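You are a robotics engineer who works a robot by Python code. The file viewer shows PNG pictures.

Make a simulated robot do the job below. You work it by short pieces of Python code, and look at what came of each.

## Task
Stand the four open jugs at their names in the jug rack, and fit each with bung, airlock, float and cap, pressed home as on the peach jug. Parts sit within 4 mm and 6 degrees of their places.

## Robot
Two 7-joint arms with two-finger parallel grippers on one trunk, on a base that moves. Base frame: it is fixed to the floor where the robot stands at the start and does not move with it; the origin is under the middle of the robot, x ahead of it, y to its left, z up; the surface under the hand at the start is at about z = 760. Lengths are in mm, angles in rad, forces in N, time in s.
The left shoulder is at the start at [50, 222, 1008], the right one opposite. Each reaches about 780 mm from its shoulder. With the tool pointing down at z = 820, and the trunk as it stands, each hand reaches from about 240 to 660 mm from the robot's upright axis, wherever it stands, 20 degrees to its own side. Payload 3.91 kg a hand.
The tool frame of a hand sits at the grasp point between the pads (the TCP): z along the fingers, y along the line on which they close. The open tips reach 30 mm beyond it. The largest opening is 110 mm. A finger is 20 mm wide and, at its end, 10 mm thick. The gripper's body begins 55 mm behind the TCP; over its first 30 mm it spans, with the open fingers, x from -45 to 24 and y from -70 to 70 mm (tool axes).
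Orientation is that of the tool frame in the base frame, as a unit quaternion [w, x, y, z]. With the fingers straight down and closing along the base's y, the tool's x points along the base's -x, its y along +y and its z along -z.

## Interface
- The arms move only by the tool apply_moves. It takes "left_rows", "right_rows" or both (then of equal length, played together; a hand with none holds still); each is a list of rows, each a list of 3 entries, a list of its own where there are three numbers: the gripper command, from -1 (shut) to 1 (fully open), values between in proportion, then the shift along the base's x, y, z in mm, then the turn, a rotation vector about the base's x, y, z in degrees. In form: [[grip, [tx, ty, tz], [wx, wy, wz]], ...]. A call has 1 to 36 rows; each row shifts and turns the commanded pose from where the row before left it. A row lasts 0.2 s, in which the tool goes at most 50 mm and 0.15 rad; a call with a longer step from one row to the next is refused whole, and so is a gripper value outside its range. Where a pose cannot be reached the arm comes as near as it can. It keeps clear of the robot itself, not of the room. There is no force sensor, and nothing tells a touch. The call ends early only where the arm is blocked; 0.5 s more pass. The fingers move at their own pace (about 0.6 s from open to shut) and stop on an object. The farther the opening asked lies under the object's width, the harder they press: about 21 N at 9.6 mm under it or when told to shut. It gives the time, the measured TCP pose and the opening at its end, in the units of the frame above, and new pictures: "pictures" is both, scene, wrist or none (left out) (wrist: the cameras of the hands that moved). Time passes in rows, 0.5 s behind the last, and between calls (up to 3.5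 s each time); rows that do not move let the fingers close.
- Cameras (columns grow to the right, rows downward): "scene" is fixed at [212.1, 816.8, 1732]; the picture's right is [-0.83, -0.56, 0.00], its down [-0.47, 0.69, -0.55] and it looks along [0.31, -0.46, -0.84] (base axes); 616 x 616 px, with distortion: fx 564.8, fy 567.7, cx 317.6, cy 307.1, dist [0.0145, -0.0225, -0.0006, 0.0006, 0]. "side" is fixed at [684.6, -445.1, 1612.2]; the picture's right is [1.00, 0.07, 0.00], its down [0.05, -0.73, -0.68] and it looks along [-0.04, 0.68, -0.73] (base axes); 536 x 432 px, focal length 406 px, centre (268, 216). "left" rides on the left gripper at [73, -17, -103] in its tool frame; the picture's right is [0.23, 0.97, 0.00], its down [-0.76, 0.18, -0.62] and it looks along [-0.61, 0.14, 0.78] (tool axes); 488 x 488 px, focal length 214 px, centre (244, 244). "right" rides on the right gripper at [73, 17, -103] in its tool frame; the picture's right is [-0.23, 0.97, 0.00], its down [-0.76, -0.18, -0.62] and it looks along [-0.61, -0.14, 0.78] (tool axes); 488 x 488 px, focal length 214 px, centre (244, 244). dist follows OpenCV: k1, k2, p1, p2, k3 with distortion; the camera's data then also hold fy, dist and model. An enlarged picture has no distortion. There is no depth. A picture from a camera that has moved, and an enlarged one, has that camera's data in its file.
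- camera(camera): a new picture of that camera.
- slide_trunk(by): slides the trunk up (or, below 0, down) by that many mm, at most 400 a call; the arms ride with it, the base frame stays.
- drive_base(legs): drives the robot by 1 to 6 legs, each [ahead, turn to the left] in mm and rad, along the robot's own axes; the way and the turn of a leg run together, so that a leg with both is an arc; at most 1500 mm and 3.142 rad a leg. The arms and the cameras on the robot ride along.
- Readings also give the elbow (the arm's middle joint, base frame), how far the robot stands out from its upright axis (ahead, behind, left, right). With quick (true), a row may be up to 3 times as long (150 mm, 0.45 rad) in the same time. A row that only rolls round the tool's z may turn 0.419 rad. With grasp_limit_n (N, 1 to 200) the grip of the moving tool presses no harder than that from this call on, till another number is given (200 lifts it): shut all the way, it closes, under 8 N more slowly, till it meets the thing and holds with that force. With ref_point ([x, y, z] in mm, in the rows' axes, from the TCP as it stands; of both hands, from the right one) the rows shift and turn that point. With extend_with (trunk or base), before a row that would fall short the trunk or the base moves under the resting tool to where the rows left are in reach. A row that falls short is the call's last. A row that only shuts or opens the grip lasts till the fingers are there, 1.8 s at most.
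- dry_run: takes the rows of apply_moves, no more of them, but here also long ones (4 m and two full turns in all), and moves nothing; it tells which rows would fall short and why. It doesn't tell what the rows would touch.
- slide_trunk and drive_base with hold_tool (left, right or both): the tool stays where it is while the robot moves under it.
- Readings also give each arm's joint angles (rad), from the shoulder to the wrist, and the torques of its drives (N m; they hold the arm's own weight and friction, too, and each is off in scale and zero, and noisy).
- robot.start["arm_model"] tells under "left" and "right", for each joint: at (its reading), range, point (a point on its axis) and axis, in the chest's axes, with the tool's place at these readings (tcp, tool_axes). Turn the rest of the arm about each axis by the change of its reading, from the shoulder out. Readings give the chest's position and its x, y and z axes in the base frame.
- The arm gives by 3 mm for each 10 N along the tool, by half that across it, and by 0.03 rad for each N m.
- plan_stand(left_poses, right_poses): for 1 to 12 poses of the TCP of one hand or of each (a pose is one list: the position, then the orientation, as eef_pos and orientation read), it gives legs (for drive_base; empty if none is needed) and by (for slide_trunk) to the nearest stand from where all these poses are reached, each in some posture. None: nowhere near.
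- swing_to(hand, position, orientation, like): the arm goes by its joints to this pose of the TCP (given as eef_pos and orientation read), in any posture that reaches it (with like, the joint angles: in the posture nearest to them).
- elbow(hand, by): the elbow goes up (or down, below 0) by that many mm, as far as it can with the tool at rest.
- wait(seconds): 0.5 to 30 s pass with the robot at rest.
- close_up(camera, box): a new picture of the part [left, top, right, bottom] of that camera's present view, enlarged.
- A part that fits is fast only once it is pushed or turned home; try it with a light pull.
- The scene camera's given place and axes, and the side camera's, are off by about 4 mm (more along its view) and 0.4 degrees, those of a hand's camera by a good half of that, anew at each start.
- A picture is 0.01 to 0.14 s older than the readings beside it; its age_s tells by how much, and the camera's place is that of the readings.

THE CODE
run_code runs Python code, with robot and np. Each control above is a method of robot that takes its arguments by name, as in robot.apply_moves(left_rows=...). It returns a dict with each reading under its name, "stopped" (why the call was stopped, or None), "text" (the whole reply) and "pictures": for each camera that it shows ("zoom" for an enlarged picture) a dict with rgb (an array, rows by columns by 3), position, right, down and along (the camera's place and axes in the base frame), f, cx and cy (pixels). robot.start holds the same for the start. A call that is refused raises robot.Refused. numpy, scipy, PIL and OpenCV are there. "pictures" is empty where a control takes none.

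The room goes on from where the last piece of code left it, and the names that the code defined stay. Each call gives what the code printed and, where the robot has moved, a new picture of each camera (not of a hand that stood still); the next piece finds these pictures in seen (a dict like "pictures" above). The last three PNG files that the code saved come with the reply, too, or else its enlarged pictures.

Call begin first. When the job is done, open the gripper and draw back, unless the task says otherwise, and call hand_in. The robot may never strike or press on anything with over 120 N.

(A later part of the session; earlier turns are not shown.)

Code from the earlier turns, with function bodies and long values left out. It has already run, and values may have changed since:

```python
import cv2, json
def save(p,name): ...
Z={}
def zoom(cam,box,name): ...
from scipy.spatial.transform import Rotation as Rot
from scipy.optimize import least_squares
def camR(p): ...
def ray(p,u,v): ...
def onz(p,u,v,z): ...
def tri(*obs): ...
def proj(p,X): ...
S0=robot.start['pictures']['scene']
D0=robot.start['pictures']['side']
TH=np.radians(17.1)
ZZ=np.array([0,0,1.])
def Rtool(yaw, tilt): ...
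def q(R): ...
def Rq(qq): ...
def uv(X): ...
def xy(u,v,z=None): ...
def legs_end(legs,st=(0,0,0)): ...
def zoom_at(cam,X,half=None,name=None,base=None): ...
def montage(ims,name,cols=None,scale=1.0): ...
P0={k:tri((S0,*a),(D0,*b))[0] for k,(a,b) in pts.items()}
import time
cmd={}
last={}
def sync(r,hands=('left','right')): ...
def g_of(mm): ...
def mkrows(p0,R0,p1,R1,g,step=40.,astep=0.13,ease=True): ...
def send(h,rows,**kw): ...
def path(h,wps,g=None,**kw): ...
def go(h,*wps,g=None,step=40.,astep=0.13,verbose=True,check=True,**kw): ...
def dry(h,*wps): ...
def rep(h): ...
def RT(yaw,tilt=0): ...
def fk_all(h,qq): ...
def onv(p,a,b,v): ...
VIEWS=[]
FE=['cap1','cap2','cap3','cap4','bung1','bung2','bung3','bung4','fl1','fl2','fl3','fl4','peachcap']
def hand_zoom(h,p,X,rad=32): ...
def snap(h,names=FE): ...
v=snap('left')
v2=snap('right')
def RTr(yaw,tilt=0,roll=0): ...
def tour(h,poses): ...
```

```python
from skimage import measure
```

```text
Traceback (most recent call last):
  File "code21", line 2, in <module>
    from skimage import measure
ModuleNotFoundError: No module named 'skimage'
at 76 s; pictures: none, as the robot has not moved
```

```python
from scipy import ndimage as ndi
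NA=24;ANG=np.arange(NA)*2*np.pi/NA;ND=np.stack([np.cos(ANG),np.sin(ANG)],1)
def satmap(rgb):
    a=cv2.GaussianBlur(np.asarray(rgb,np.float32),(0,0),0.7)
    return (a[...,0]-a[...,2])/(a[...,0]+12)
def outline(z,X,thr=0.45,maxd=60):
    s=satmap(z['rgb']);H,W=s.shape
    s2=cv2.resize(s,None,fx=2,fy=2,interpolation=cv2.INTER_LINEAR)
    m=ndi.binary_fill_holes(ndi.binary_opening(s2>thr,iterations=2))
    lab,n=ndi.label(m)
    if n==0: return None
    c=proj(z,X)[0]*2
    yy,xx=np.nonzero(lab);d=np.hypot(xx-c[0],yy-c[1]);i=d.argmin()
    if d[i]>maxd*2: return None
    mk=lab==lab[yy[i],xx[i]]
    if mk[0].any() or mk[-1].any() or mk[:,0].any() or mk[:,-1].any(): return None
    cs=max(cv2.findContours(mk.astype(np.uint8),cv2.RETR_EXTERNAL,cv2.CHAIN_APPROX_NONE)[0],key=len)[:,0,:]
    return (cs+0.5)/2
def support(z,c):
    n=(c-[z['cx'],z['cy']])/z['f']
    return (n@ND.T).max(0)+0.2/z['f']
CA=np.arange(96)*2*np.pi/96;CIRC=np.stack([np.cos(CA),np.sin(CA),0*CA],1)
def prof(kind,d):
    if kind=='cap': return [(d['rc'],0),(d['rc'],d['hc']-0.7),(d['rc']-0.7,d['hc'])]
    if kind=='bung': return [(d['rp'],0),(d['rb'],d['hb0']),(d['rb'],d['hb']-0.7),(d['rb']-0.7,d['hb'])]
    if kind=='fl': return [(d['rf'],0),(d['rf'],d['hf']-2),(d['rf']-0.6,d['hf']-0.6),(d['rf']-2,d['hf'])]
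def body(kind,d,B): return np.concatenate([CIRC*r+[0,0,h] for r,h in prof(kind,d)])+B
def kind_of(k): return 'cap' if 'cap' in k else 'bung' if 'bung' in k else 'fl'
DIM=dict(rc=19.5,hc=13,rp=11,rb=17.5,hb0=15,hb=31,rf=10.5,hf=36,zt=755)
OBS=[]
def addobs(src,k,z):
    c=outline(z,P0[k]-[0,0,6])
    if c is None: return
    s=support(z,c)
    B=P0[k].copy();B[2]=DIM['zt'] if k!='peachcap' else P0[k][2]-13
    m=(((proj(z,body(kind_of(k),DIM,B))-[z['cx'],z['cy']])/z['f'])@ND.T).max(0)
    w=(s[:12]+s[12:])/(m[:12]+m[12:])
    if w.min()<0.8 or w.max()>1.25 or w.max()-w.min()>0.2: return
    OBS.append(dict(src=src,k=k,z=z,s=s,c=c))
for i,v in enumerate(VIEWS):
    for k,z in v['z'].items(): addobs(i,k,z)
for cam in ['scene','side']:
    for k in FE: addobs(cam,k,Z[f'{cam}0_{k}'])
print(len(OBS),{k:sum(o['k']==k for o in OBS) for k in FE});print([sum(o['src']==i for o in OBS) for i in list(range(len(VIEWS)))+['scene','side']])
# nominal camera in tool frame
NOM={}
for h in ['left','right']:
    ts=[];Rs=[]
    for v in VIEWS:
        if v['h']!=h: continue
        P,R=v['read'];ts.append(R.inv().apply(v['p']['position']-P));Rs.append((R.inv()*Rot.from_matrix(camR(v['p']).T)).as_quat())
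    NOM[h]=(np.mean(ts,0),Rot.from_quat(Rs).mean());print(h,np.mean(ts,0).round(2).tolist(),np.std(ts,0).round(2).tolist(),np.degrees((Rot.from_quat(Rs)*NOM[h][1].inv()).magnitude()).max())
```

```text
140 {'cap1': 13, 'cap2': 13, 'cap3': 17, 'cap4': 11, 'bung1': 11, 'bung2': 9, 'bung3': 14, 'bung4': 7, 'fl1': 6, 'fl2': 9, 'fl3': 13, 'fl4': 16, 'peachcap': 1}
[7, 7, 7, 7, 5, 3, 5, 6, 7, 2, 5, 4, 2, 4, 4, 4, 3, 4, 5, 2, 5, 3, 5, 1, 4, 7, 12, 10]
left [72.62, -16.74, -103.85] [0.72, 1.02, 0.78] 0.17393410803968193
right [72.91, 17.07, -102.86] [0.83, 0.32, 0.72] 0.24254270388934906
at 76 s; pictures: none, as the robot has not moved
```

```python
from scipy.sparse import lil_matrix
dk=list(DIM);nv=len(VIEWS)
NOMT={'left':np.array([73,-17,-103.]),'right':np.array([73,17,-103.])}
def cam_as_tool(h,p):
    R=Rot.from_matrix(camR(p).T)*NOM[h][1].inv();return np.array(p['position'])-R.apply(NOMT[h]),R
def unpack(x):
    i=0;d=dict(zip(dk,x[:len(dk)]));i=len(dk)
    B={k:x[i+3*j:i+3*j+3] for j,k in enumerate(FE)};i+=3*len(FE)
    C={c:x[i+6*j:i+6*j+6] for j,c in enumerate(['left','right','scene','side'])};i+=24
    bias={c:x[i+6*j:i+6*j+6] for j,c in enumerate(['left','right'])};i+=12
    T=x[i:].reshape(nv,6);return d,B,C,bias,T
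x0=np.r_[[DIM[k] for k in dk],np.concatenate([[P0[k][0],P0[k][1],755 if k!='peachcap' else 1000] for k in FE]),np.zeros(36+6*nv)]
def rv(a): return Rot.from_rotvec(np.radians(a))
def poses(C,T):
    out={}
    for i,v in enumerate(VIEWS):
        h=v['h'];P=v['cmd'][0]+T[i,:3];R=rv(T[i,3:])*v['cmd'][1]
        out[i]=(P+R.apply(NOMT[h]+C[h][:3]),(R*NOM[h][1]*rv(C[h][3:])).as_matrix(),P,R)
    for c,p in [('scene',S0),('side',D0)]:
        out[c]=(p['position']+C[c][:3],(Rot.from_matrix(camR(p).T)*rv(C[c][3:])).as_matrix())
    return out
CT=[cam_as_tool(v['h'],v['p']) for v in VIEWS]
def resid(x,parts=False):
    d,B,C,bias,T=unpack(x);ps=poses(C,T);res=[]
    bod={k:body(kind_of(k),d,B[k]) for k in FE}
    for o in OBS:
        P,R=ps[o['src']][:2];c=(bod[o['k']]-P)@R
        m=((c[:,:2]/c[:,2:])@ND.T).max(0)
        res.append((m-o['s'])*o['z']['f']/1.5)
    if parts: return res
    for i,v in enumerate(VIEWS):
        P,R=ps[i][2:];b=bias[v['h']]
        res+=[(T[i,:3]-b[:3])/0.7,(T[i,3:]-b[3:])/0.2,(P-v['read'][0])/0.8,np.degrees((R*v['read'][1].inv()).as_rotvec())/0.15,(P-CT[i][0])/0.8,np.degrees((R*CT[i][1].inv()).as_rotvec())/0.15]
    for c in C: res+=[C[c][:3]/(3 if c in bias else 6),C[c][3:]/0.4]
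    res.append(np.array([B[k][2]-d['zt'] for k in FE[:-1]])/0.1)
    res.append(np.array([(d['hb0']-15)/3,(d['rp']-11)/3]))
    return np.concatenate(res)
t0=time.time()
sol=least_squares(resid,x0,loss='soft_l1',max_nfev=25)
print(time.time()-t0,sol.cost)
d,B,C,bias,T=unpack(sol.x)
print({k:round(float(v),2) for k,v in d.items()})
for k in FE: print(k,uv(B[k]))
for c in C: print(c,C[c].round(2).tolist())
print({h:b.round(2).tolist() for h,b in bias.items()})
rs=resid(sol.x,True);print(sorted([(round(float(np.sqrt((r**2).mean())*1.5),1),o['src'],o['k']) for r,o in zip(rs,OBS)],key=lambda t:-t[0])[:15],np.median([np.sqrt((r**2).mean())*1.5 for r in rs]))
```

```text
27.05619502067566 465.22991291972727
{'rc': 20.98, 'hc': 12.77, 'rp': 13.15, 'rb': 19.08, 'hb0': 16.24, 'hb': 31.89, 'rf': 11.44, 'hf': 40.11, 'zt': 756.52}
cap1 [623.7 493.5 756.8]
cap2 [938.8 384.9 756.6]
cap3 [652.2  93.4 756.8]
cap4 [ 925.6 -295.9  757.1]
bung1 [841.5 517.  756.3]
bung2 [962.6 298.8 756.5]
bung3 [585.9  21.  756.6]
bung4 [ 483.7 -276.7  756.7]
fl1 [462.5 515.4 756.5]
fl2 [555.5 402.3 756.5]
fl3 [945.2 -45.5 757. ]
fl4 [ 808.6 -183.1  756.9]
peachcap [ 535.7  290.6 1005.5]
left [2.83, -1.32, 1.03, 0.0, 0.07, 0.01]
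right [-0.02, -0.36, 1.15, 0.07, 0.26, 0.13]
scene [2.02, -1.68, -2.84, 0.38, 0.38, 0.04]
side [-0.45, -3.82, -0.01, 0.05, 0.04, -0.07]
{'left': [-0.35, 0.97, 1.16, -0.03, 0.01, 0.08], 'right': [0.05, 1.34, 0.49, 0.1, -0.05, 0.03]}
[(10.7, 'scene', 'peachcap'), (5.3, 15, 'bung3'), (1.3, 13, 'cap1'), (1.2, 0, 'bung1'), (1.2, 7, 'fl3'), (1.1, 6, 'cap1'), (1.1, 7, 'cap3'), (1.0, 0, 'cap3'), (1.0, 4, 'cap2'), (1.0, 8, 'cap3'), (0.9, 4, 'cap1'), (0.9, 4, 'bung1'), (0.9, 24, 'cap3'), (0.8, 3, 'cap3'), (0.8, 6, 'cap3')] 0.46811764087371593
at 76 s; pictures: none, as the robot has not moved
```

```python
DIM.update({k:float(v) for k,v in d.items()});POS={k:B[k].copy() for k in FE};CAL={c:C[c].copy() for c in C};BIAS={h:bias[h].copy() for h in bias}
ps=poses(C,T)
np.set_printoptions(precision=2)
for h in ['left','right']:
    I=[i for i,v in enumerate(VIEWS) if v['h']==h and sum(o['src']==i for o in OBS)>=4]
    print(h,'true-cmd sd',T[I].std(0),'\n read',np.array([ps[i][2]-VIEWS[i]['read'][0] for i in I]).std(0),np.array([np.degrees((ps[i][3]*VIEWS[i]['read'][1].inv()).as_rotvec()) for i in I]).std(0),
      '\n cam',np.array([ps[i][2]-CT[i][0] for i in I]).std(0),np.array([np.degrees((ps[i][3]*CT[i][1].inv()).as_rotvec()) for i in I]).std(0))
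    print(T[I])
def setpose(p,P,M):
    o=dict(p);o['position']=np.array(P,float);o['right'],o['down'],o['along']=M[:,0],M[:,1],M[:,2];return o
FIX={c:ps[c][:2] for c in ['scene','side']}
def fixcam(p,c): return setpose(p,*FIX[c])
HE={h:(NOMT[h]+CAL[h][:3],NOM[h][1]*rv(CAL[h][3:])) for h in ['left','right']}
def handcam(p,h,P,R): return setpose(p,P+R.apply(HE[h][0]),(R*HE[h][1]).as_matrix())
def toolcam(p,h): return handcam(p,h,np.zeros(3),Rot.identity())
def draw(p,curves,scale=1,im=None,col=(0,255,0),dots=False):
    if im is None:
        im=np.asarray(p['rgb']).astype(np.uint8).copy()
        if scale!=1: im=cv2.resize(im,None,fx=scale,fy=scale,interpolation=cv2.INTER_CUBIC)
    for c in curves:
        q_=(proj(p,c)*scale-0.5)
        if not np.isfinite(q_).all() or np.abs(q_).max()>2e4: continue
        if dots:
            for a in q_[::3]: cv2.circle(im,(int(round(a[0]*16)),int(round(a[1]*16))),12,col,-1,cv2.LINE_AA,4)
        else: cv2.polylines(im,[np.round(q_*16).astype(np.int32)],True,col,1,cv2.LINE_AA,4)
    return im
def circ(Cn,r,dz=0): return CIRC*r+np.asarray(Cn,float)+[0,0,dz]
ims=[]
for h in ['left','right']:
    p=robot.camera(camera=h)['pictures'][h];pt=toolcam(p,h)
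    for s in [-1,1]:
        z=toolcam(zoom_at(h,np.array([0,s*55,15.]),half=45,base=pt),h)
        ims.append(draw(z,[np.array([[10,s*55,30],[-10,s*55,30],[-10,s*55,-30],[10,s*55,-30]]),np.array([[10,s*55,30],[-10,s*55,30],[-10,s*65,30],[10,s*65,30]])]))
montage(ims,'m1.png',cols=4)
```

```text
left true-cmd sd [1.2  0.52 0.66 0.1  0.19 0.15] 
 read [0.96 0.9  0.5 ] [0.07 0.05 0.06] 
 cam [1.34 0.84 0.69] [0.06 0.07 0.05]
[[ 0.36  0.87  1.23 -0.11  0.2  -0.06]
 [-0.16  0.85  1.64 -0.07  0.15  0.06]
 [-1.05  2.44  2.59  0.02  0.28 -0.15]
 [ 1.22  1.1   1.73 -0.14 -0.01  0.07]
 [-0.99  1.03  0.87  0.16 -0.01  0.14]
 [-0.68  1.48  1.04 -0.01  0.08  0.12]
 [ 1.05  1.33  0.78 -0.12 -0.05  0.18]
 [ 1.3   0.78  0.11  0.11 -0.38 -0.2 ]
 [-2.51  0.6   1.3  -0.1  -0.14  0.32]]
right true-cmd sd [0.49 0.67 1.1  0.13 0.13 0.16] 
 read [0.61 0.59 0.52] [0.08 0.1  0.06] 
 cam [0.8  0.62 0.41] [0.05 0.05 0.05]
[[-0.03  1.27  2.95 -0.    0.03  0.28]
 [-0.1   0.08  2.25  0.1   0.02  0.31]
 [-0.39  1.77 -0.49  0.07  0.01 -0.01]
 [ 0.38  1.09  0.5   0.17  0.19 -0.04]
 [ 0.49  2.63  0.72 -0.04 -0.08 -0.21]
 [-0.09  0.73  0.31  0.01 -0.01 -0.07]
 [ 0.95  0.69  0.51  0.1  -0.13  0.11]
 [-0.8   1.49  1.23 -0.   -0.33 -0.04]
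 [ 0.64  1.73  1.14  0.19 -0.18  0.11]
 [-0.1   1.32 -0.93  0.41 -0.08  0.27]]
at 76 s; pictures: m1.png
```

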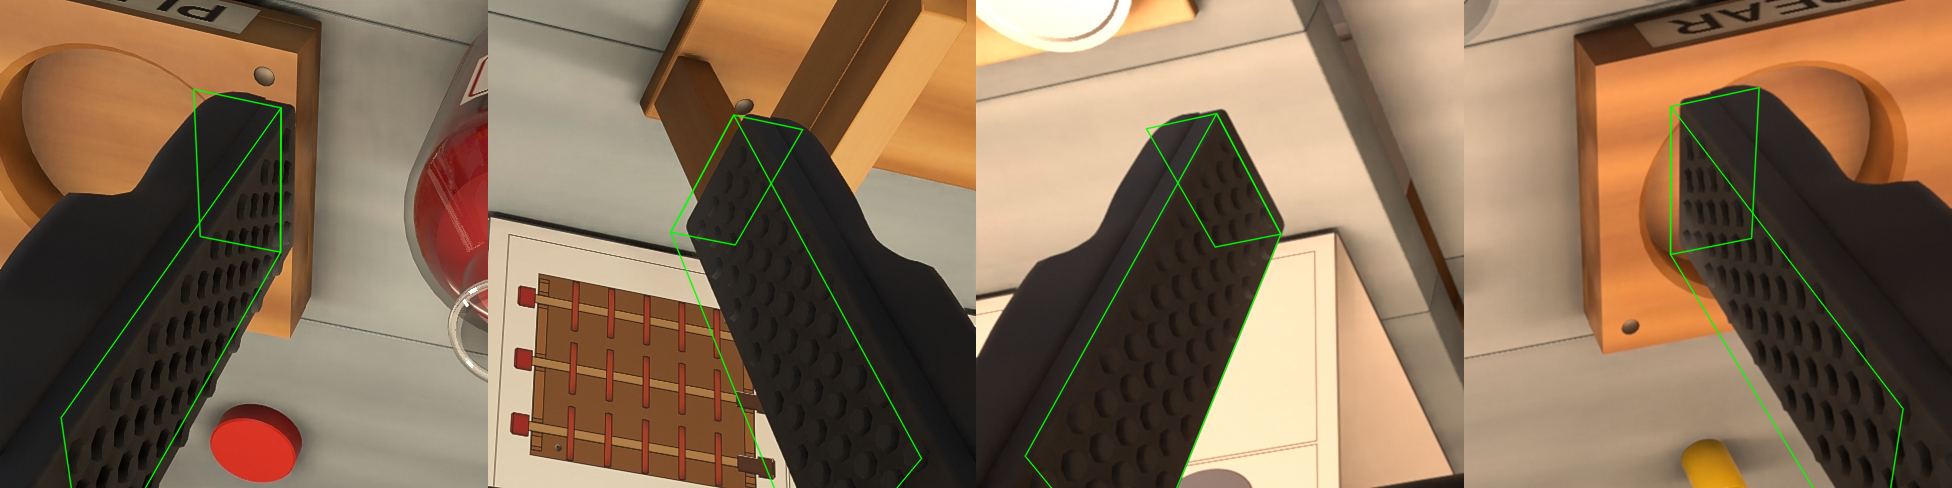

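```python
def look(h):
    """picture from hand h with best pose estimate"""
    p=robot.camera(camera=h)['pictures'][h]
    Pc,Rc=cam_as_tool(h,p);Pr=np.array(last[h+'_eef_pos']);Rr=Rq(last[h+'_orientation'])
    Pk=cmd[h][0]+BIAS[h][:3]
    P=(Pc+Pr)*0.37+Pk*0.26;R=Rot.concatenate([Rc,Rr]).mean()
    o=handcam(p,h,P,R);o['tcp']=P;o['R']=R;o['h']=h;return o
def zoomh(p,X,rad=32,half=None):
    h=p['h'];c=(np.asarray(X,float)-p['position'])@camR(p).T
    hw=half or min(240,max(41,int(p['f']*rad/c[2]*np.linalg.norm(c)/c[2])))
    z=zoom_at(h,X,half=hw,base=p);o=handcam(z,h,p['tcp'],p['R']);o.update(tcp=p['tcp'],R=p['R'],h=h);return o
def zoomf(c,X,half=None): return fixcam(zoom_at(c,X,half=half,base=fixcam({'scene':S0,'side':D0}[c],c)),c)
tg=(xy(500,420,1040),RT(-72,55))
print(dry('left',(xy(540,500,1100),RT(-50,30)),tg))
go('left',(xy(540,500,1100),RT(-50,30)),tg)
p=look('left');PK=POS['peachcap'].copy()
PZ=[zoomh(p,PK-[0,0,35],half=50),zoomh(p,PK-[0,0,90],half=50),zoomh(p,PK-[0,0,160],half=100)]
montage([np.rot90(z['rgb'],2) for z in PZ],'m1.png',scale=1.4)
```

```text
every row is in reach
left cmd [ 500.  420. 1040.] err [-0.12  0.29  1.1 ] rot [0.11, -0.32, 0.26] open 109.9 elbow [238.77 563.92 956.1 ] chestz 1154.7 q [-0.38, 0.74, 0.94, 2.36, 2.05, -1.74, -0.75]
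at 79 s; pictures: scene, left, side
```

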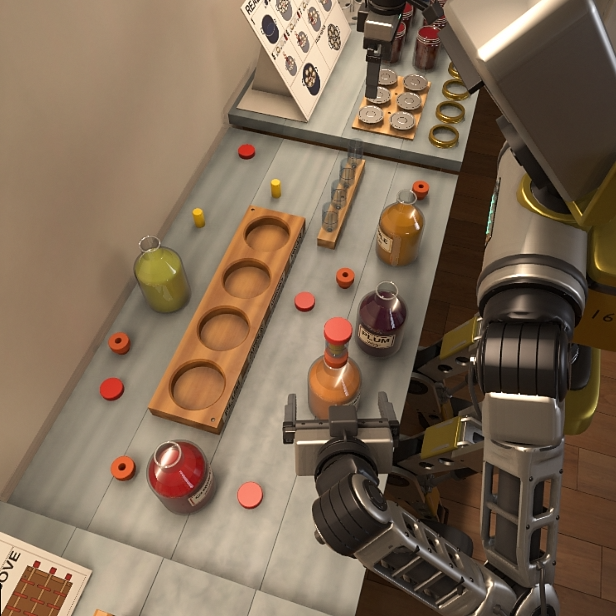

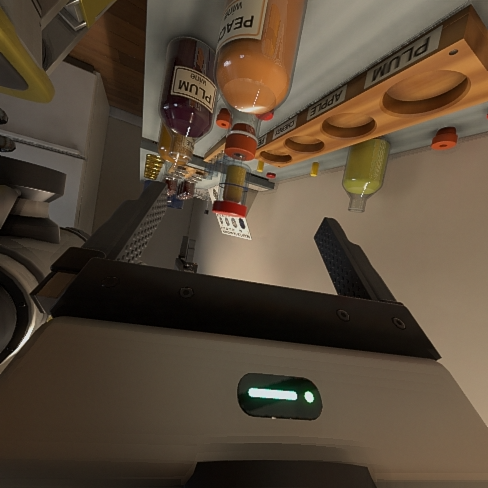

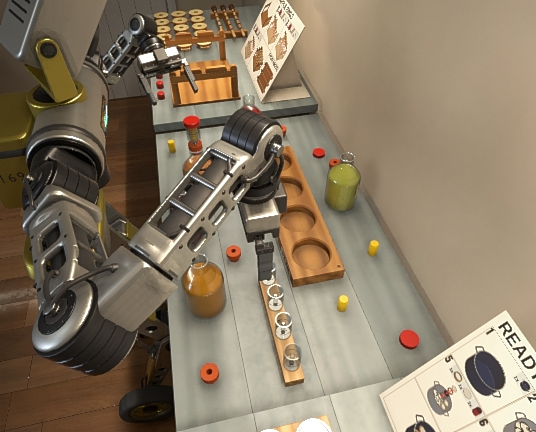

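```python
CNT=[0]
def show(ims,cols=None,scale=1.0):
    CNT[0]+=1;montage(ims,f'v{CNT[0]}.png',cols=cols,scale=scale)
def elev(ps,Cn,z0,z1,hw=35,s=8,grid=True):
    """resample onto the vertical plane through Cn facing the camera"""
    p=ps[0];d=np.asarray(Cn,float)-p['position'];d[2]=0;d/=np.linalg.norm(d);rt=np.cross(d,ZZ)
    a,b=np.meshgrid((np.arange(2*hw*s)+.5)/s-hw,z1-(np.arange(int((z1-z0)*s))+.5)/s)
    X=np.array([Cn[0],Cn[1],0])+a[...,None]*rt+b[...,None]*ZZ
    out=np.zeros(a.shape+(3,),np.uint8)
    for p in ps[::-1]:
        m=(proj(p,X.reshape(-1,3)).reshape(a.shape+(2,))-.5).astype(np.float32);H,W=p['rgb'].shape[:2]
        ok=(m[...,0]>0)&(m[...,0]<W-1)&(m[...,1]>0)&(m[...,1]<H-1)
        out[ok]=cv2.remap(np.asarray(p['rgb'],np.uint8),m[...,0],m[...,1],cv2.INTER_CUBIC)[ok]
    if grid:
        for z in range(int(np.ceil(z0/5)*5),int(z1),5):
            y=int((z1-z)*s);cv2.line(out,(0,y),(30 if z%10==0 else 15,y),(0,255,255),1);cv2.line(out,(out.shape[1]-(30 if z%10==0 else 15),y),(out.shape[1],y),(0,255,255),1)
            if z%10==0: cv2.putText(out,str(z),(32,y+4),0,0.4,(0,255,255),1)
        for x in range(-hw+hw%5,hw,5):
            xx=int((x+hw)*s);cv2.line(out,(xx,0),(xx,20 if x%10==0 else 10),(0,255,255) if x else (255,0,0),1);cv2.line(out,(xx,out.shape[0]-(20 if x%10==0 else 10)),(xx,out.shape[0]),(0,255,255) if x else (255,0,0),1)
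    return out
print(uv(p['position']))
show([elev(PZ,PK,890,1030,s=8),elev([fixcam(Z['side0_peach'],'side')],PK,890,1030,s=8),elev(PZ[2:],PK,750,1030,hw=70,s=4)])
```

```text
[ 442.76  535.11 1037.61]
at 79 s; pictures: v1.png
```

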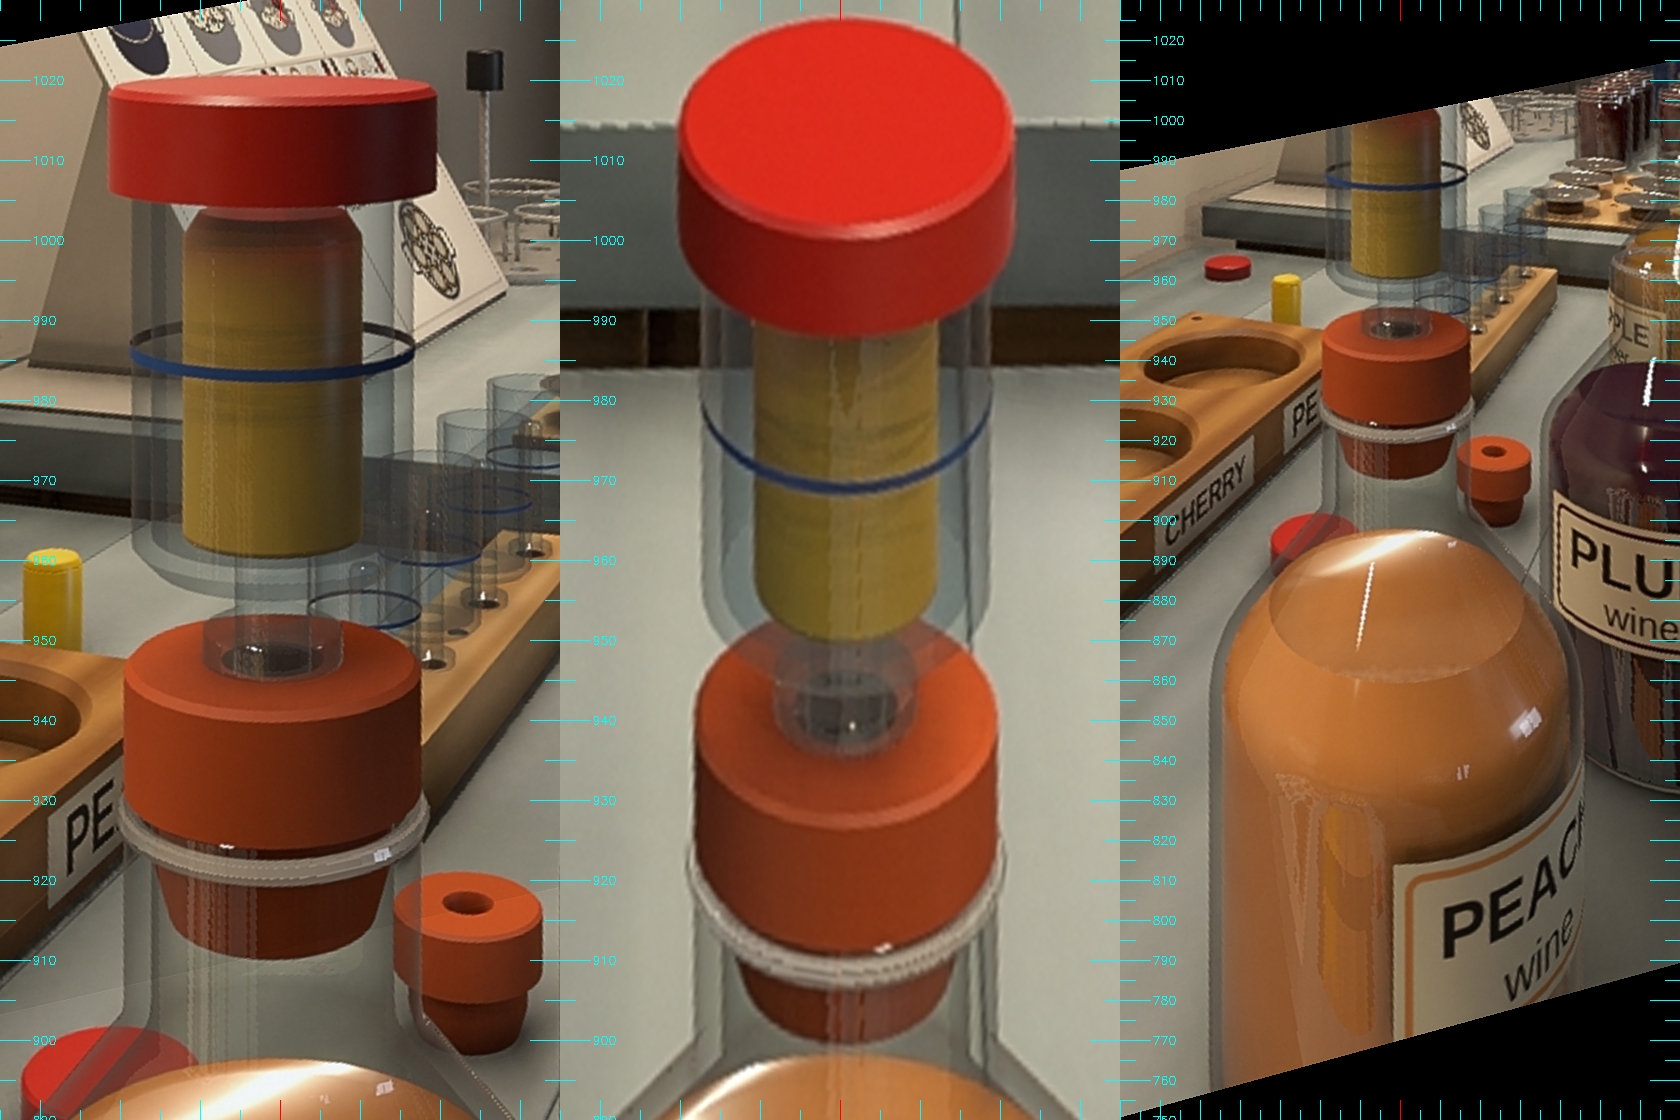

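```python
def redmap(rgb):
    a=cv2.GaussianBlur(np.asarray(rgb,np.float32),(0,0),0.7)
    return (a[...,0]-a[...,1])/(a[...,0]+12)
def outline2(z,X,mapf,thr,maxd=60):
    global satmap
    old=satmap;satmap=mapf
    try: return outline(z,X,thr,maxd)
    finally: satmap=old
def fit_sil(kind,obs,B0,fixz=None,tilt=False):
    def f(x):
        Bq=np.array([x[0],x[1],x[2] if fixz is None else fixz]);bd=body(kind,DIM,np.zeros(3))
        if tilt: bd=rv([x[3],x[4],0]).apply(bd)
        bd=bd+Bq;res=[]
        for z,s in obs:
            c=(bd-z['position'])@camR(z).T
            res.append((((c[:,:2]/c[:,2:])@ND.T).max(0)-s)*z['f'])
        return np.concatenate(res)
    s=least_squares(f,np.r_[B0,0,0] if tilt else B0,loss='soft_l1')
    x=s.x.copy()
    if fixz is not None: x[2]=fixz
    return x,float(np.sqrt((s.fun**2).mean()))
zs=fixcam(Z['side0_peach'],'side')
ob=[(z,support(z,outline2(z,PK+[0,0,6],redmap,0.42))) for z in [PZ[0],zs]]
x,e=fit_sil('cap',ob,PK);print(uv(x),e);PK=x;POS['peachcap']=x
show([elev(PZ,PK,890,1030,s=8),elev([zs],PK,890,1030,s=8),elev([fixcam(Z['scene0_peach'],'scene')],PK,890,1030,s=8)])
```

```text
[ 537.92  286.24 1005.79] 3.0089497547830146
at 79 s; pictures: v2.png
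```

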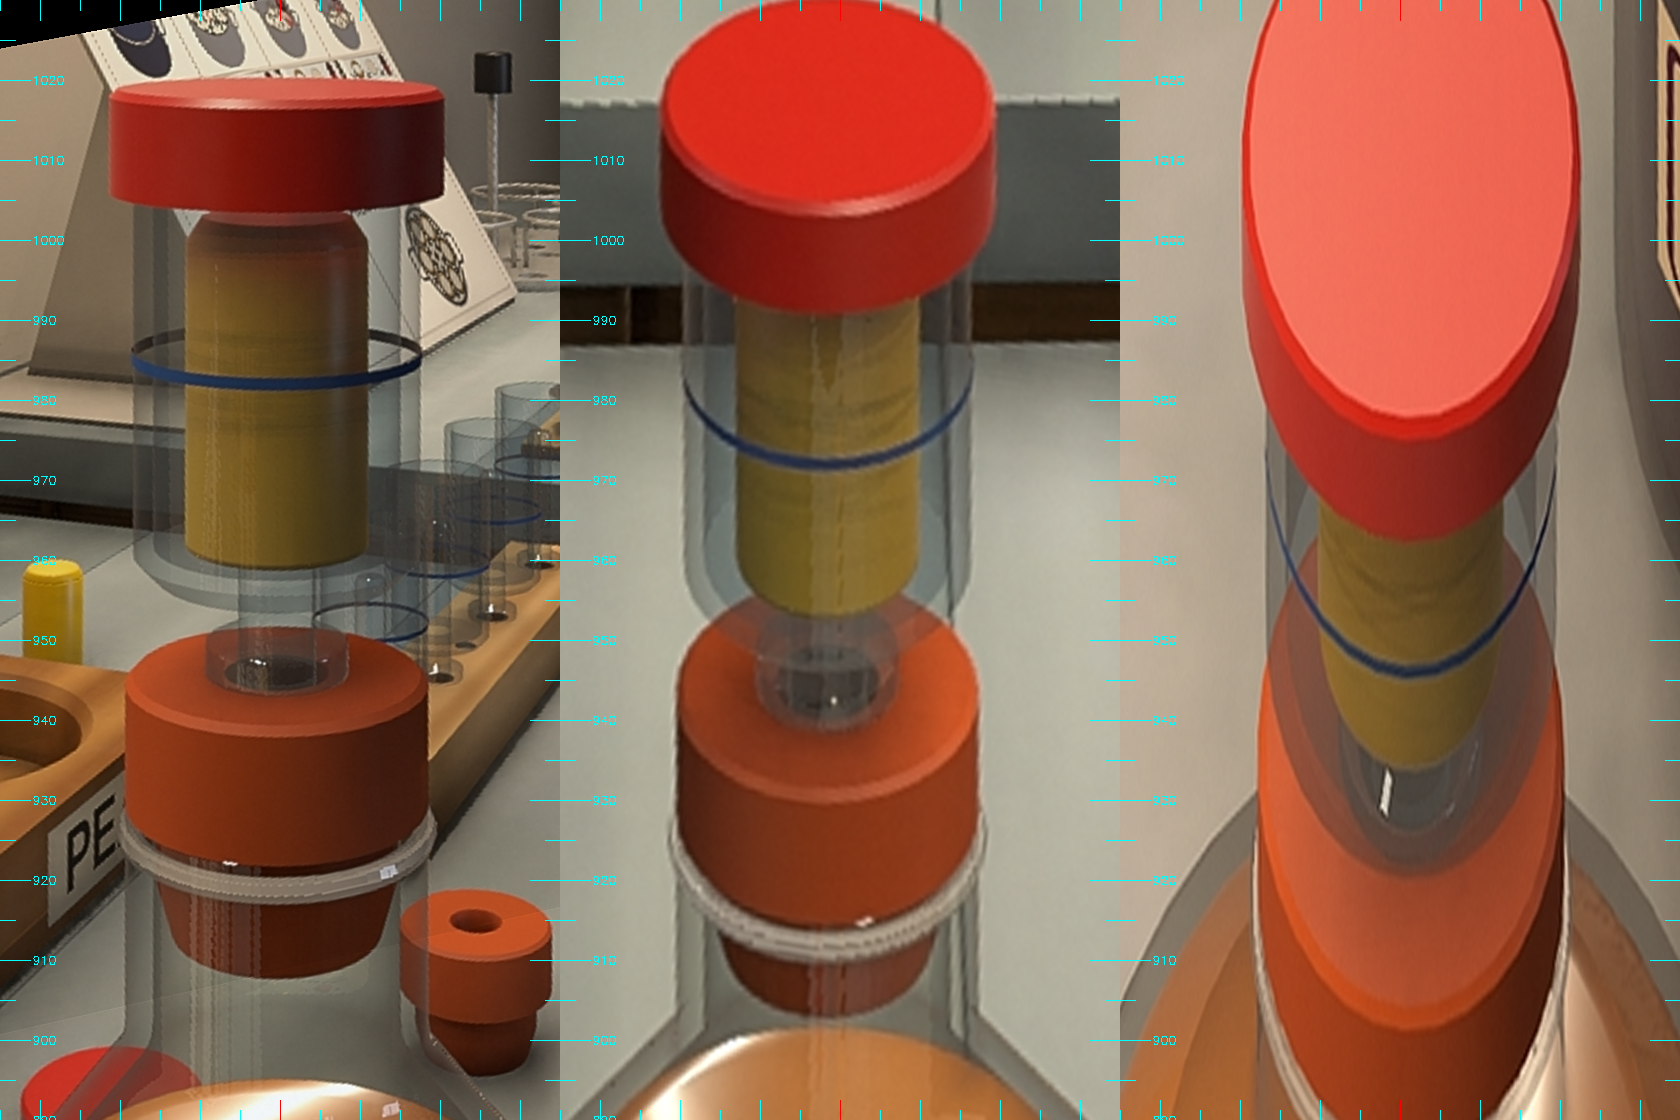

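```python
from scipy.optimize import minimize
HE['left']=(HE['left'][0]+[0,-1.6,0],HE['left'][1]);HE['right']=(HE['right'][0]+[0,-0.8,0],HE['right'][1])
def grads(z,sig):
    key=('g',sig)
    if key not in z:
        a=cv2.GaussianBlur(np.asarray(z['rgb'],np.float32),(0,0),sig)
        z[key]=(cv2.Sobel(a,-1,1,0,ksize=3)/8*sig,cv2.Sobel(a,-1,0,1,ksize=3)/8*sig)
    return z[key]
def energy(z,curve,sig,clip=12):
    gx,gy=grads(z,sig);a=proj(z,curve)-0.5
    t=np.roll(a,-1,0)-np.roll(a,1,0);t/=np.linalg.norm(t,axis=1)[:,None]+1e-9
    e=0
    for ch in range(3):
        e=e+(ndi.map_coordinates(gx[...,ch],[a[:,1],a[:,0]],order=1)*t[:,1]-ndi.map_coordinates(gy[...,ch],[a[:,1],a[:,0]],order=1)*t[:,0])**2
    return np.tanh(np.sqrt(e/3)/clip).mean()
def fit_rings(zs,rings,X0,rng=5,freez=False,step=1.0,sigs=(2.0,1.0),Rr=None):
    X0=np.array(X0,float)
    cs=[CIRC*r+[0,0,dz] for r,dz in rings]
    if Rr is not None: cs=[Rr.apply(c) for c in cs]
    def E(X,sig): return sum(energy(z,c+X,sig) for z in zs for c in cs)/len(zs)/len(cs)
    g=np.arange(-rng,rng+1e-6,step)
    best=max(((E(X0+[a,b,0],sigs[0]),a,b) for a in g for b in g))
    X=X0+[best[1],best[2],0];n=3 if freez else 2
    for sig in sigs:
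        f=lambda d:-E(X+np.r_[d,[0]*(3-n)],sig)
        s=minimize(f,np.zeros(n),method='Nelder-Mead',options=dict(initial_simplex=np.r_[np.zeros((1,n)),np.eye(n)*0.5],xatol=0.02,fatol=1e-4))
        X=X+np.r_[s.x,[0]*(3-n)]
    return X,-s.fun
def crop(z,im,X,rad,out=300):
    c=proj(z,X)[0]*im.shape[1]/z['rgb'].shape[1];dd=(np.asarray(X,float)-z['position'])@camR(z).T
    hw=z['f']*rad/dd[2]*np.linalg.norm(dd)/dd[2]*im.shape[1]/z['rgb'].shape[1];k=out/(2*hw)
    return cv2.warpAffine(im,np.array([[k,0,out/2-k*(c[0]-.5)],[0,k,out/2-k*(c[1]-.5)]]),(out,out),flags=cv2.INTER_CUBIC)
def ov(z,rings,X,rad=30,out=320,Rr=None,dz=0):
    cs=[CIRC*r+[0,0,d_] for r,d_ in rings]
    if Rr is not None: cs=[Rr.apply(c) for c in cs]
    return crop(z,draw(z,[c+X for c in cs],scale=2,dots=True),np.asarray(X)+[0,0,dz],rad,out)
ims=[]
LIP=[(19.7,-1.3),(16.3,-1.3)]
for k in ['cherry_m','pear_m','apple_m','plum_m']:
    zs=[fixcam(Z[f'{c}0_{k}'],c) for c in ['scene','side']]
    X0=P0[k]+xy(-3,-8,0);X0[2]=927
    X,e=fit_rings(zs,LIP,X0,rng=8,freez=True);POS[k]=X;print(k,uv(X),e)
    ims+=[ov(z,LIP,X) for z in zs]
show(ims,cols=4)
ims=[]
for k in ['plumhole','applehole','cherryhole','pearhole']:
    zs=[fixcam(Z[f'{c}0_{k}'],c) for c in ['scene','side']]
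    X0=P0[k]+xy(-3,-8,0);X0[2]=788
    best=max((fit_rings(zs,[(r_,0)],X0,rng=6,freez=True,step=2)+(r_,) for r_ in [50,51,52,53,54]),key=lambda t:t[1])
    X,e,r_=best;POS[k]=X;print(k,uv(X),e,r_)
    ims+=[ov(z,[(r_,0)],X,rad=65,out=450) for z in zs]
show(ims,cols=4)
```

```text
cherry_m [729.35 510.21 927.28] 0.5248123969993689
pear_m [927.76 156.3  927.17] 0.5463175208455153
apple_m [499.12 -97.   926.99] 0.46200757952866617
plum_m [487.94 130.85 927.34] 0.46201246282911623
plumhole [781.77 339.04 787.47] 0.4509423795714249 52
applehole [780.8  213.16 787.84] 0.45509945000256535 52
cherryhole [779.75  87.41 788.08] 0.3998100974499768 52
pearhole [778.62 -31.61 788.26] 0.4214682055931523 52
at 79 s; pictures: v3.png, v4.png
```

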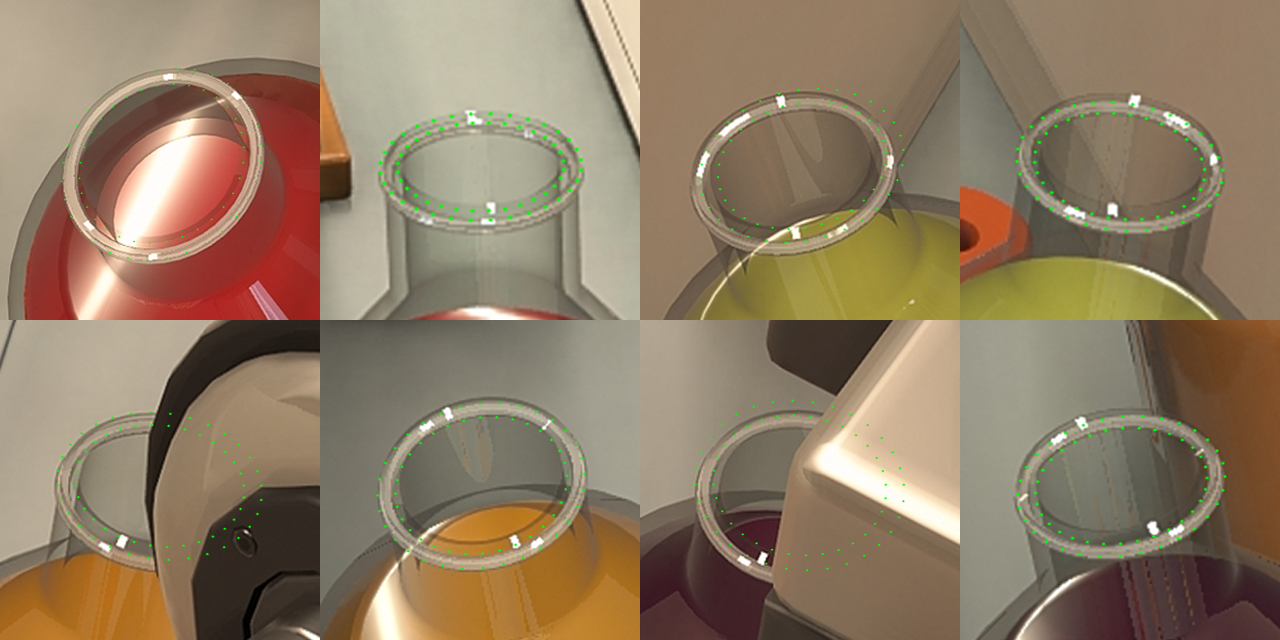

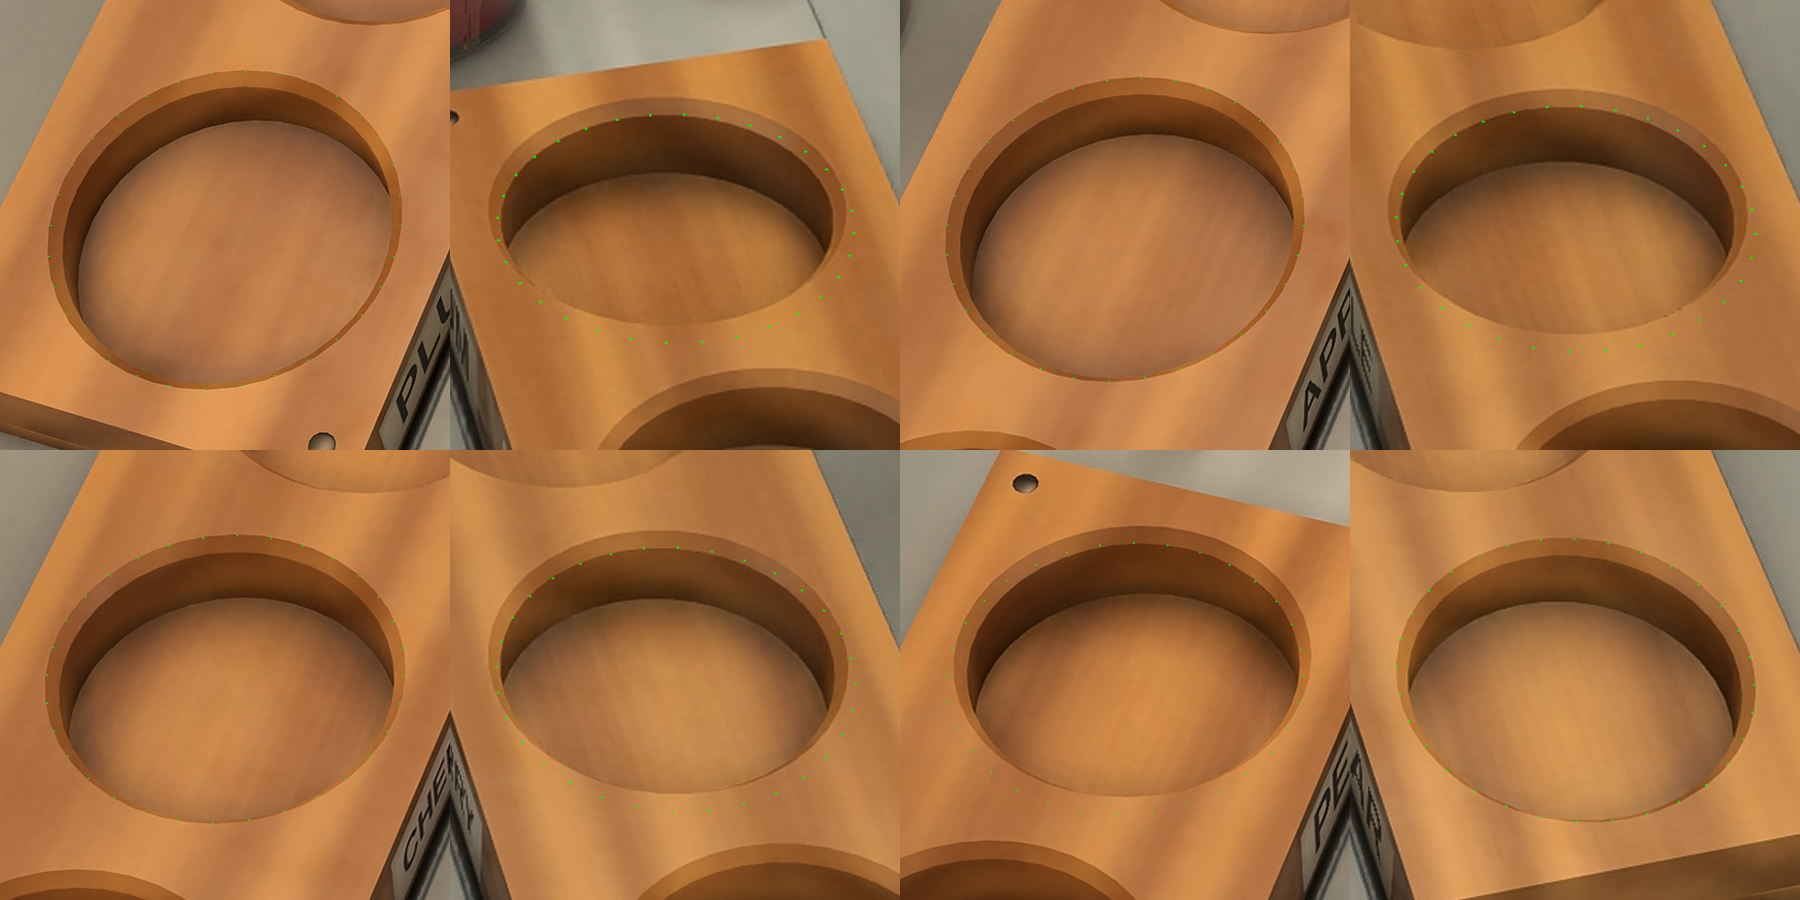

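```python
ims=[]
HOLE=[(52,0),(48,-4),(48,-28)]
for k in ['plumhole','applehole','cherryhole','pearhole']:
    zs=[fixcam(Z[f'{c}0_{k}'],c) for c in ['scene','side']]
    X0=POS[k].copy();X0[2]=792.5;X0+=xy(-1,3 if k!='pearhole' else -3,0)
    X,e=fit_rings(zs,HOLE,X0,rng=3,freez=True,step=1);POS[k]=X;print(k,uv(X),e)
    ims+=[ov(z,HOLE,X,rad=65,out=450) for z in zs]
show(ims,cols=4)
ims=[]
LIP=[(19.9,-1.8),(16.1,-1.8)]
for k in ['cherry_m','pear_m','apple_m','plum_m']:
    zs=[zoomf(c,POS[k]) for c in ['scene','side']]
    if k=='cherry_m': zs=[fixcam(Z[f'{c}0_{k}'],c) for c in ['scene','side']]
    if k in('apple_m','plum_m'): zs[1]=fixcam(Z[f'side0_{k}'],'side')
    X,e=max((fit_rings(zs,LIP,np.r_[POS[k][:2],z0],rng=3,freez=True) for z0 in [926,928,930]),key=lambda t:t[1]);POS[k]=X;print(k,uv(X),e)
    ims+=[ov(z,LIP,X) for z in zs]
show(ims,cols=4)
ims=[]
AIR=[(18,0),(15.3,0),(18.1,-30)]
for k in ['air1','air2','air3','air4']:
    zs=[fixcam(Z[f'{c}0_{k}'],c) for c in ['scene','side']]
    X,e=max((fit_rings(zs,AIR,np.r_[(P0[k]+xy(-3,-8,0))[:2],z0],rng=8,freez=True) for z0 in [843,846,849,852]),key=lambda t:t[1]);POS[k]=X;print(k,uv(X),e)
    ims+=[ov(z,AIR,X,rad=42,dz=-25,out=400) for z in zs]
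show(ims,cols=4)
```

```text
plumhole [779.82 341.09 792.89] 0.41592791697083964
applehole [779.02 215.77 792.87] 0.412853248855061
cherryhole [778.07  90.44 792.87] 0.38522377440098077
pearhole [777.24 -34.8  792.89] 0.4123370037844098
cherry_m [729.39 510.33 924.94] 0.4908288309245219
pear_m [928.91 158.03 926.06] 0.5513642027553859
apple_m [499.16 -96.05 925.68] 0.5456832366627441
plum_m [487.59 133.14 925.76] 0.5749752458139287
air1 [651.59 -92.1  852.74] 0.6395336627821273
air2 [ 651.13 -162.23  852.84] 0.653005942856253
air3 [ 650.81 -231.37  852.59] 0.6382884527205689
air4 [ 650.31 -301.9   853.23] 0.5051055053214006
at 79 s; pictures: v5.png, v6.png, v7.png
```

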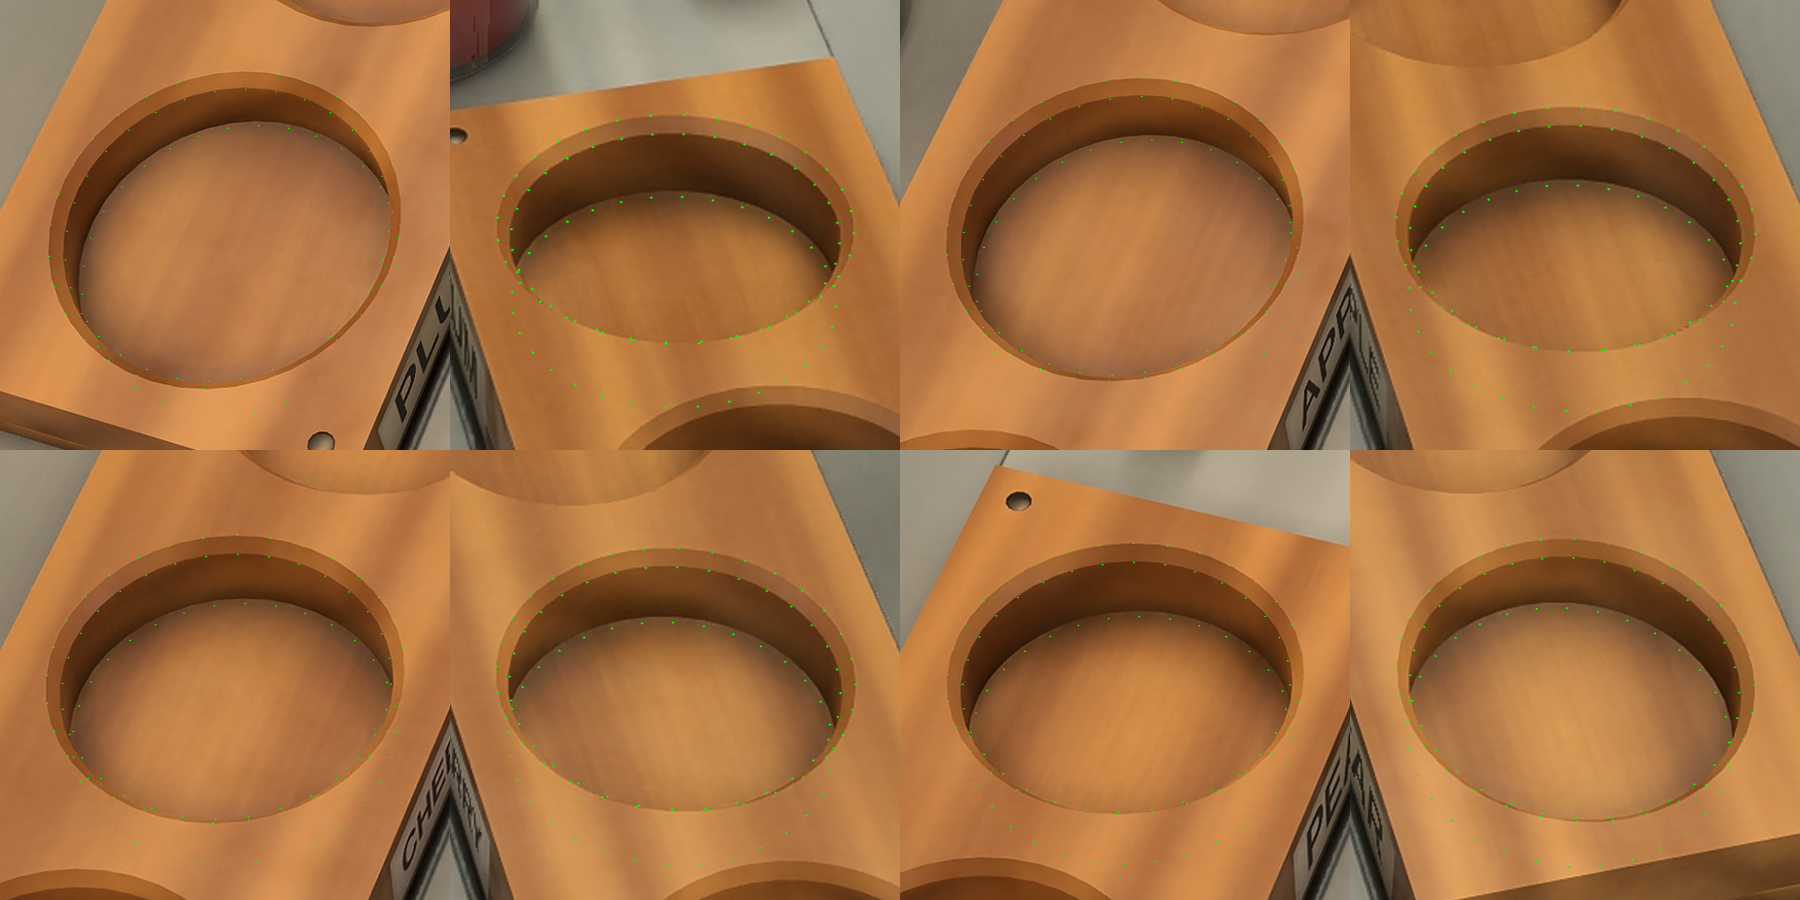

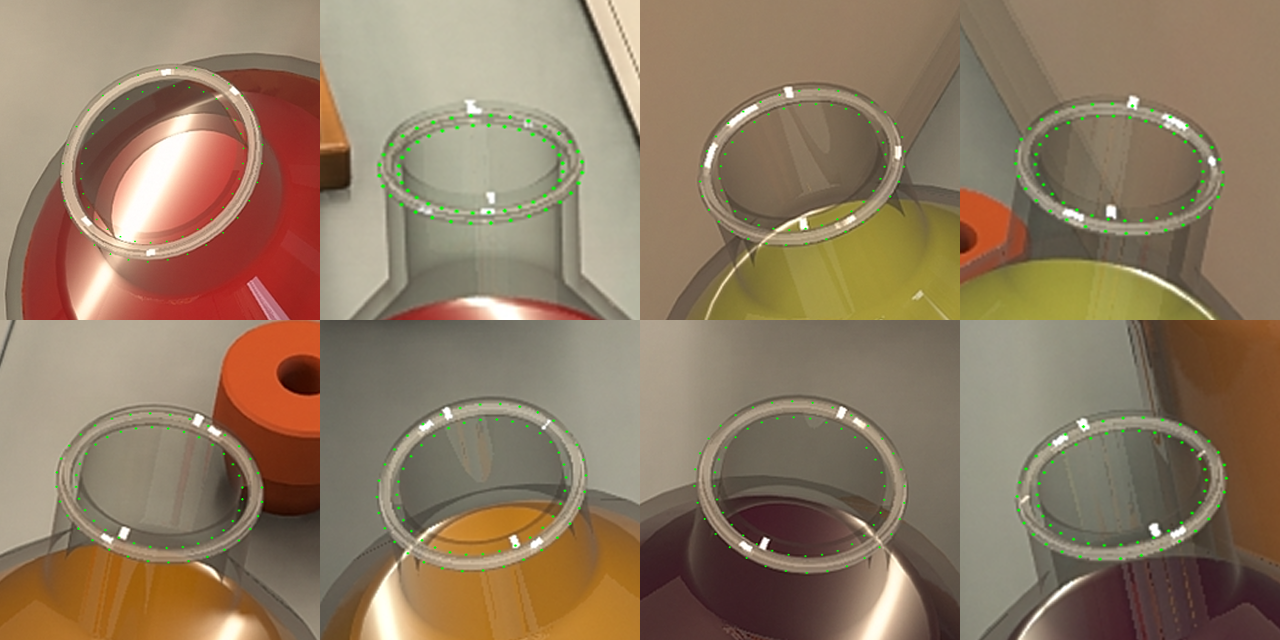

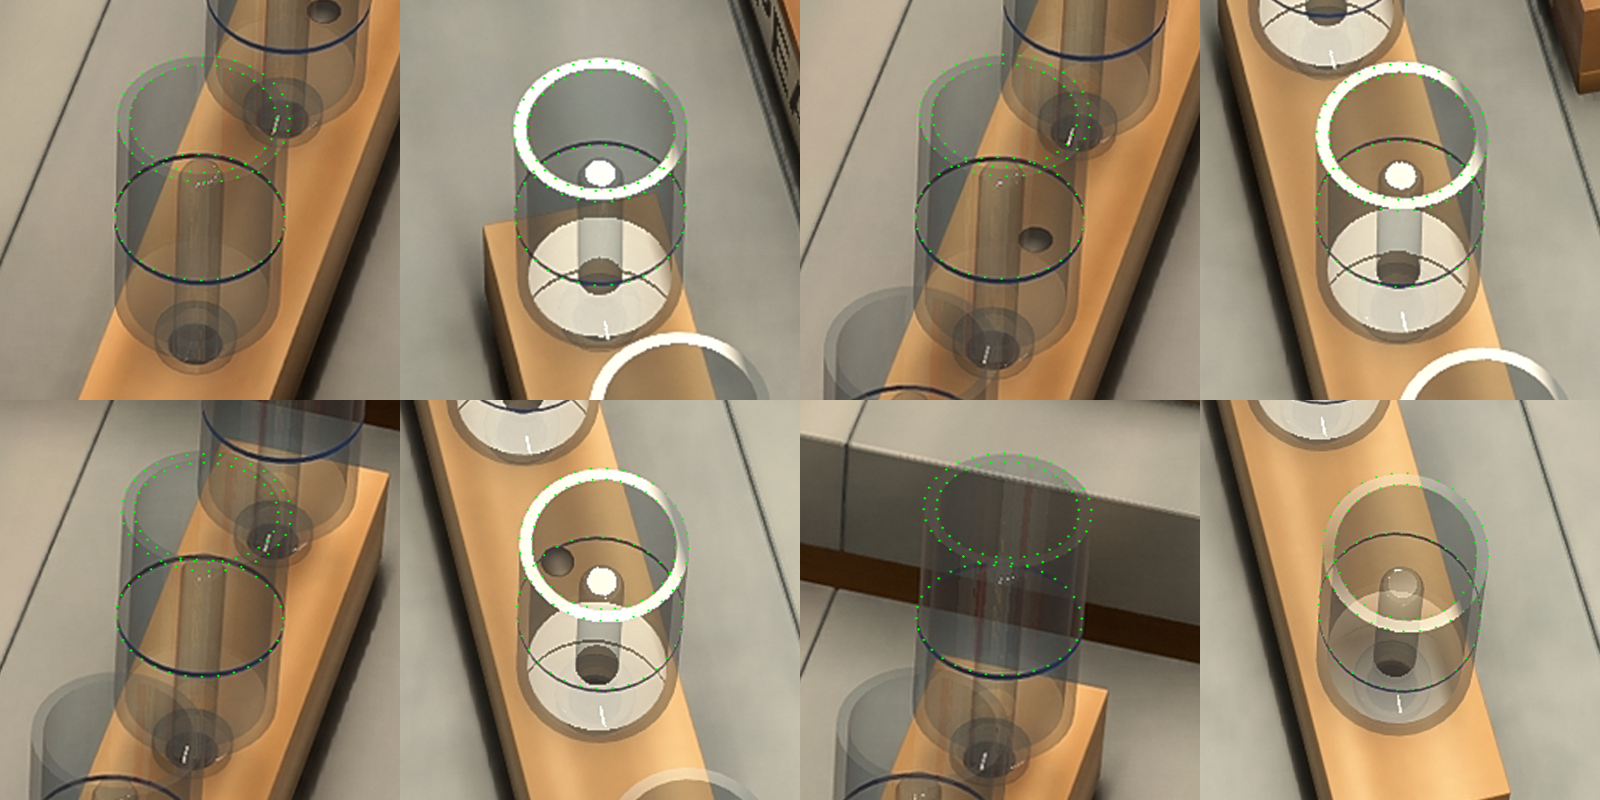

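```python
go('left',(xy(500,520,1110),RT(-45,30)),(xy(560,560,1130),RT(20,0)))
print('cabinet foot',uv(onz(S0,552,135,0)),uv(onz(S0,612,148,0)))
def base():
    b=last['robot x, y, heading'];return np.r_[uv(b[:2]),np.degrees(b[2]-TH)]
def drive(legs):
    r=robot.drive_base(legs=[[float(a),float(b)] for a,b in legs]);sync(r)
    for h in cmd: cmd[h][0]=cmd[h][0]-0;BIAS[h]=np.zeros(6)
    print('stopped:',r['stopped'],'base',base())
    if r['stopped']: raise RuntimeError(r['stopped'])
drive([[-76,0]])
```

```text
Traceback (most recent call last):
  File "code30", line 2, in <module>
    go('left',(xy(500,520,1110),RT(-45,30)),(xy(560,560,1130),RT(20,0)))
    ~~^^^^^^^^^^^^^^^^^^^^^^^^^^^^^^^^^^^^^^^^^^^^^^^^^^^^^^^^^^^^^^^^^^
  File "code11", line 40, in go
    if 'short' in t.lower() and 'no row' not in t.lower(): raise RuntimeError('dry: '+t)
                                                           ^^^^^^^^^^^^^^^^^^^^^^^^^^^^^
RuntimeError: dry: left hand would fall short: row 2 (row 2: joint 1, 6 at its end (1 is at the shoulder); short by 15.0 mm and 0.244 rad; another posture of the arm reaches the last pose; with extend_with the robot looks for a place from which the rows are in reach)
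at 79 s; pictures: scene, side
```

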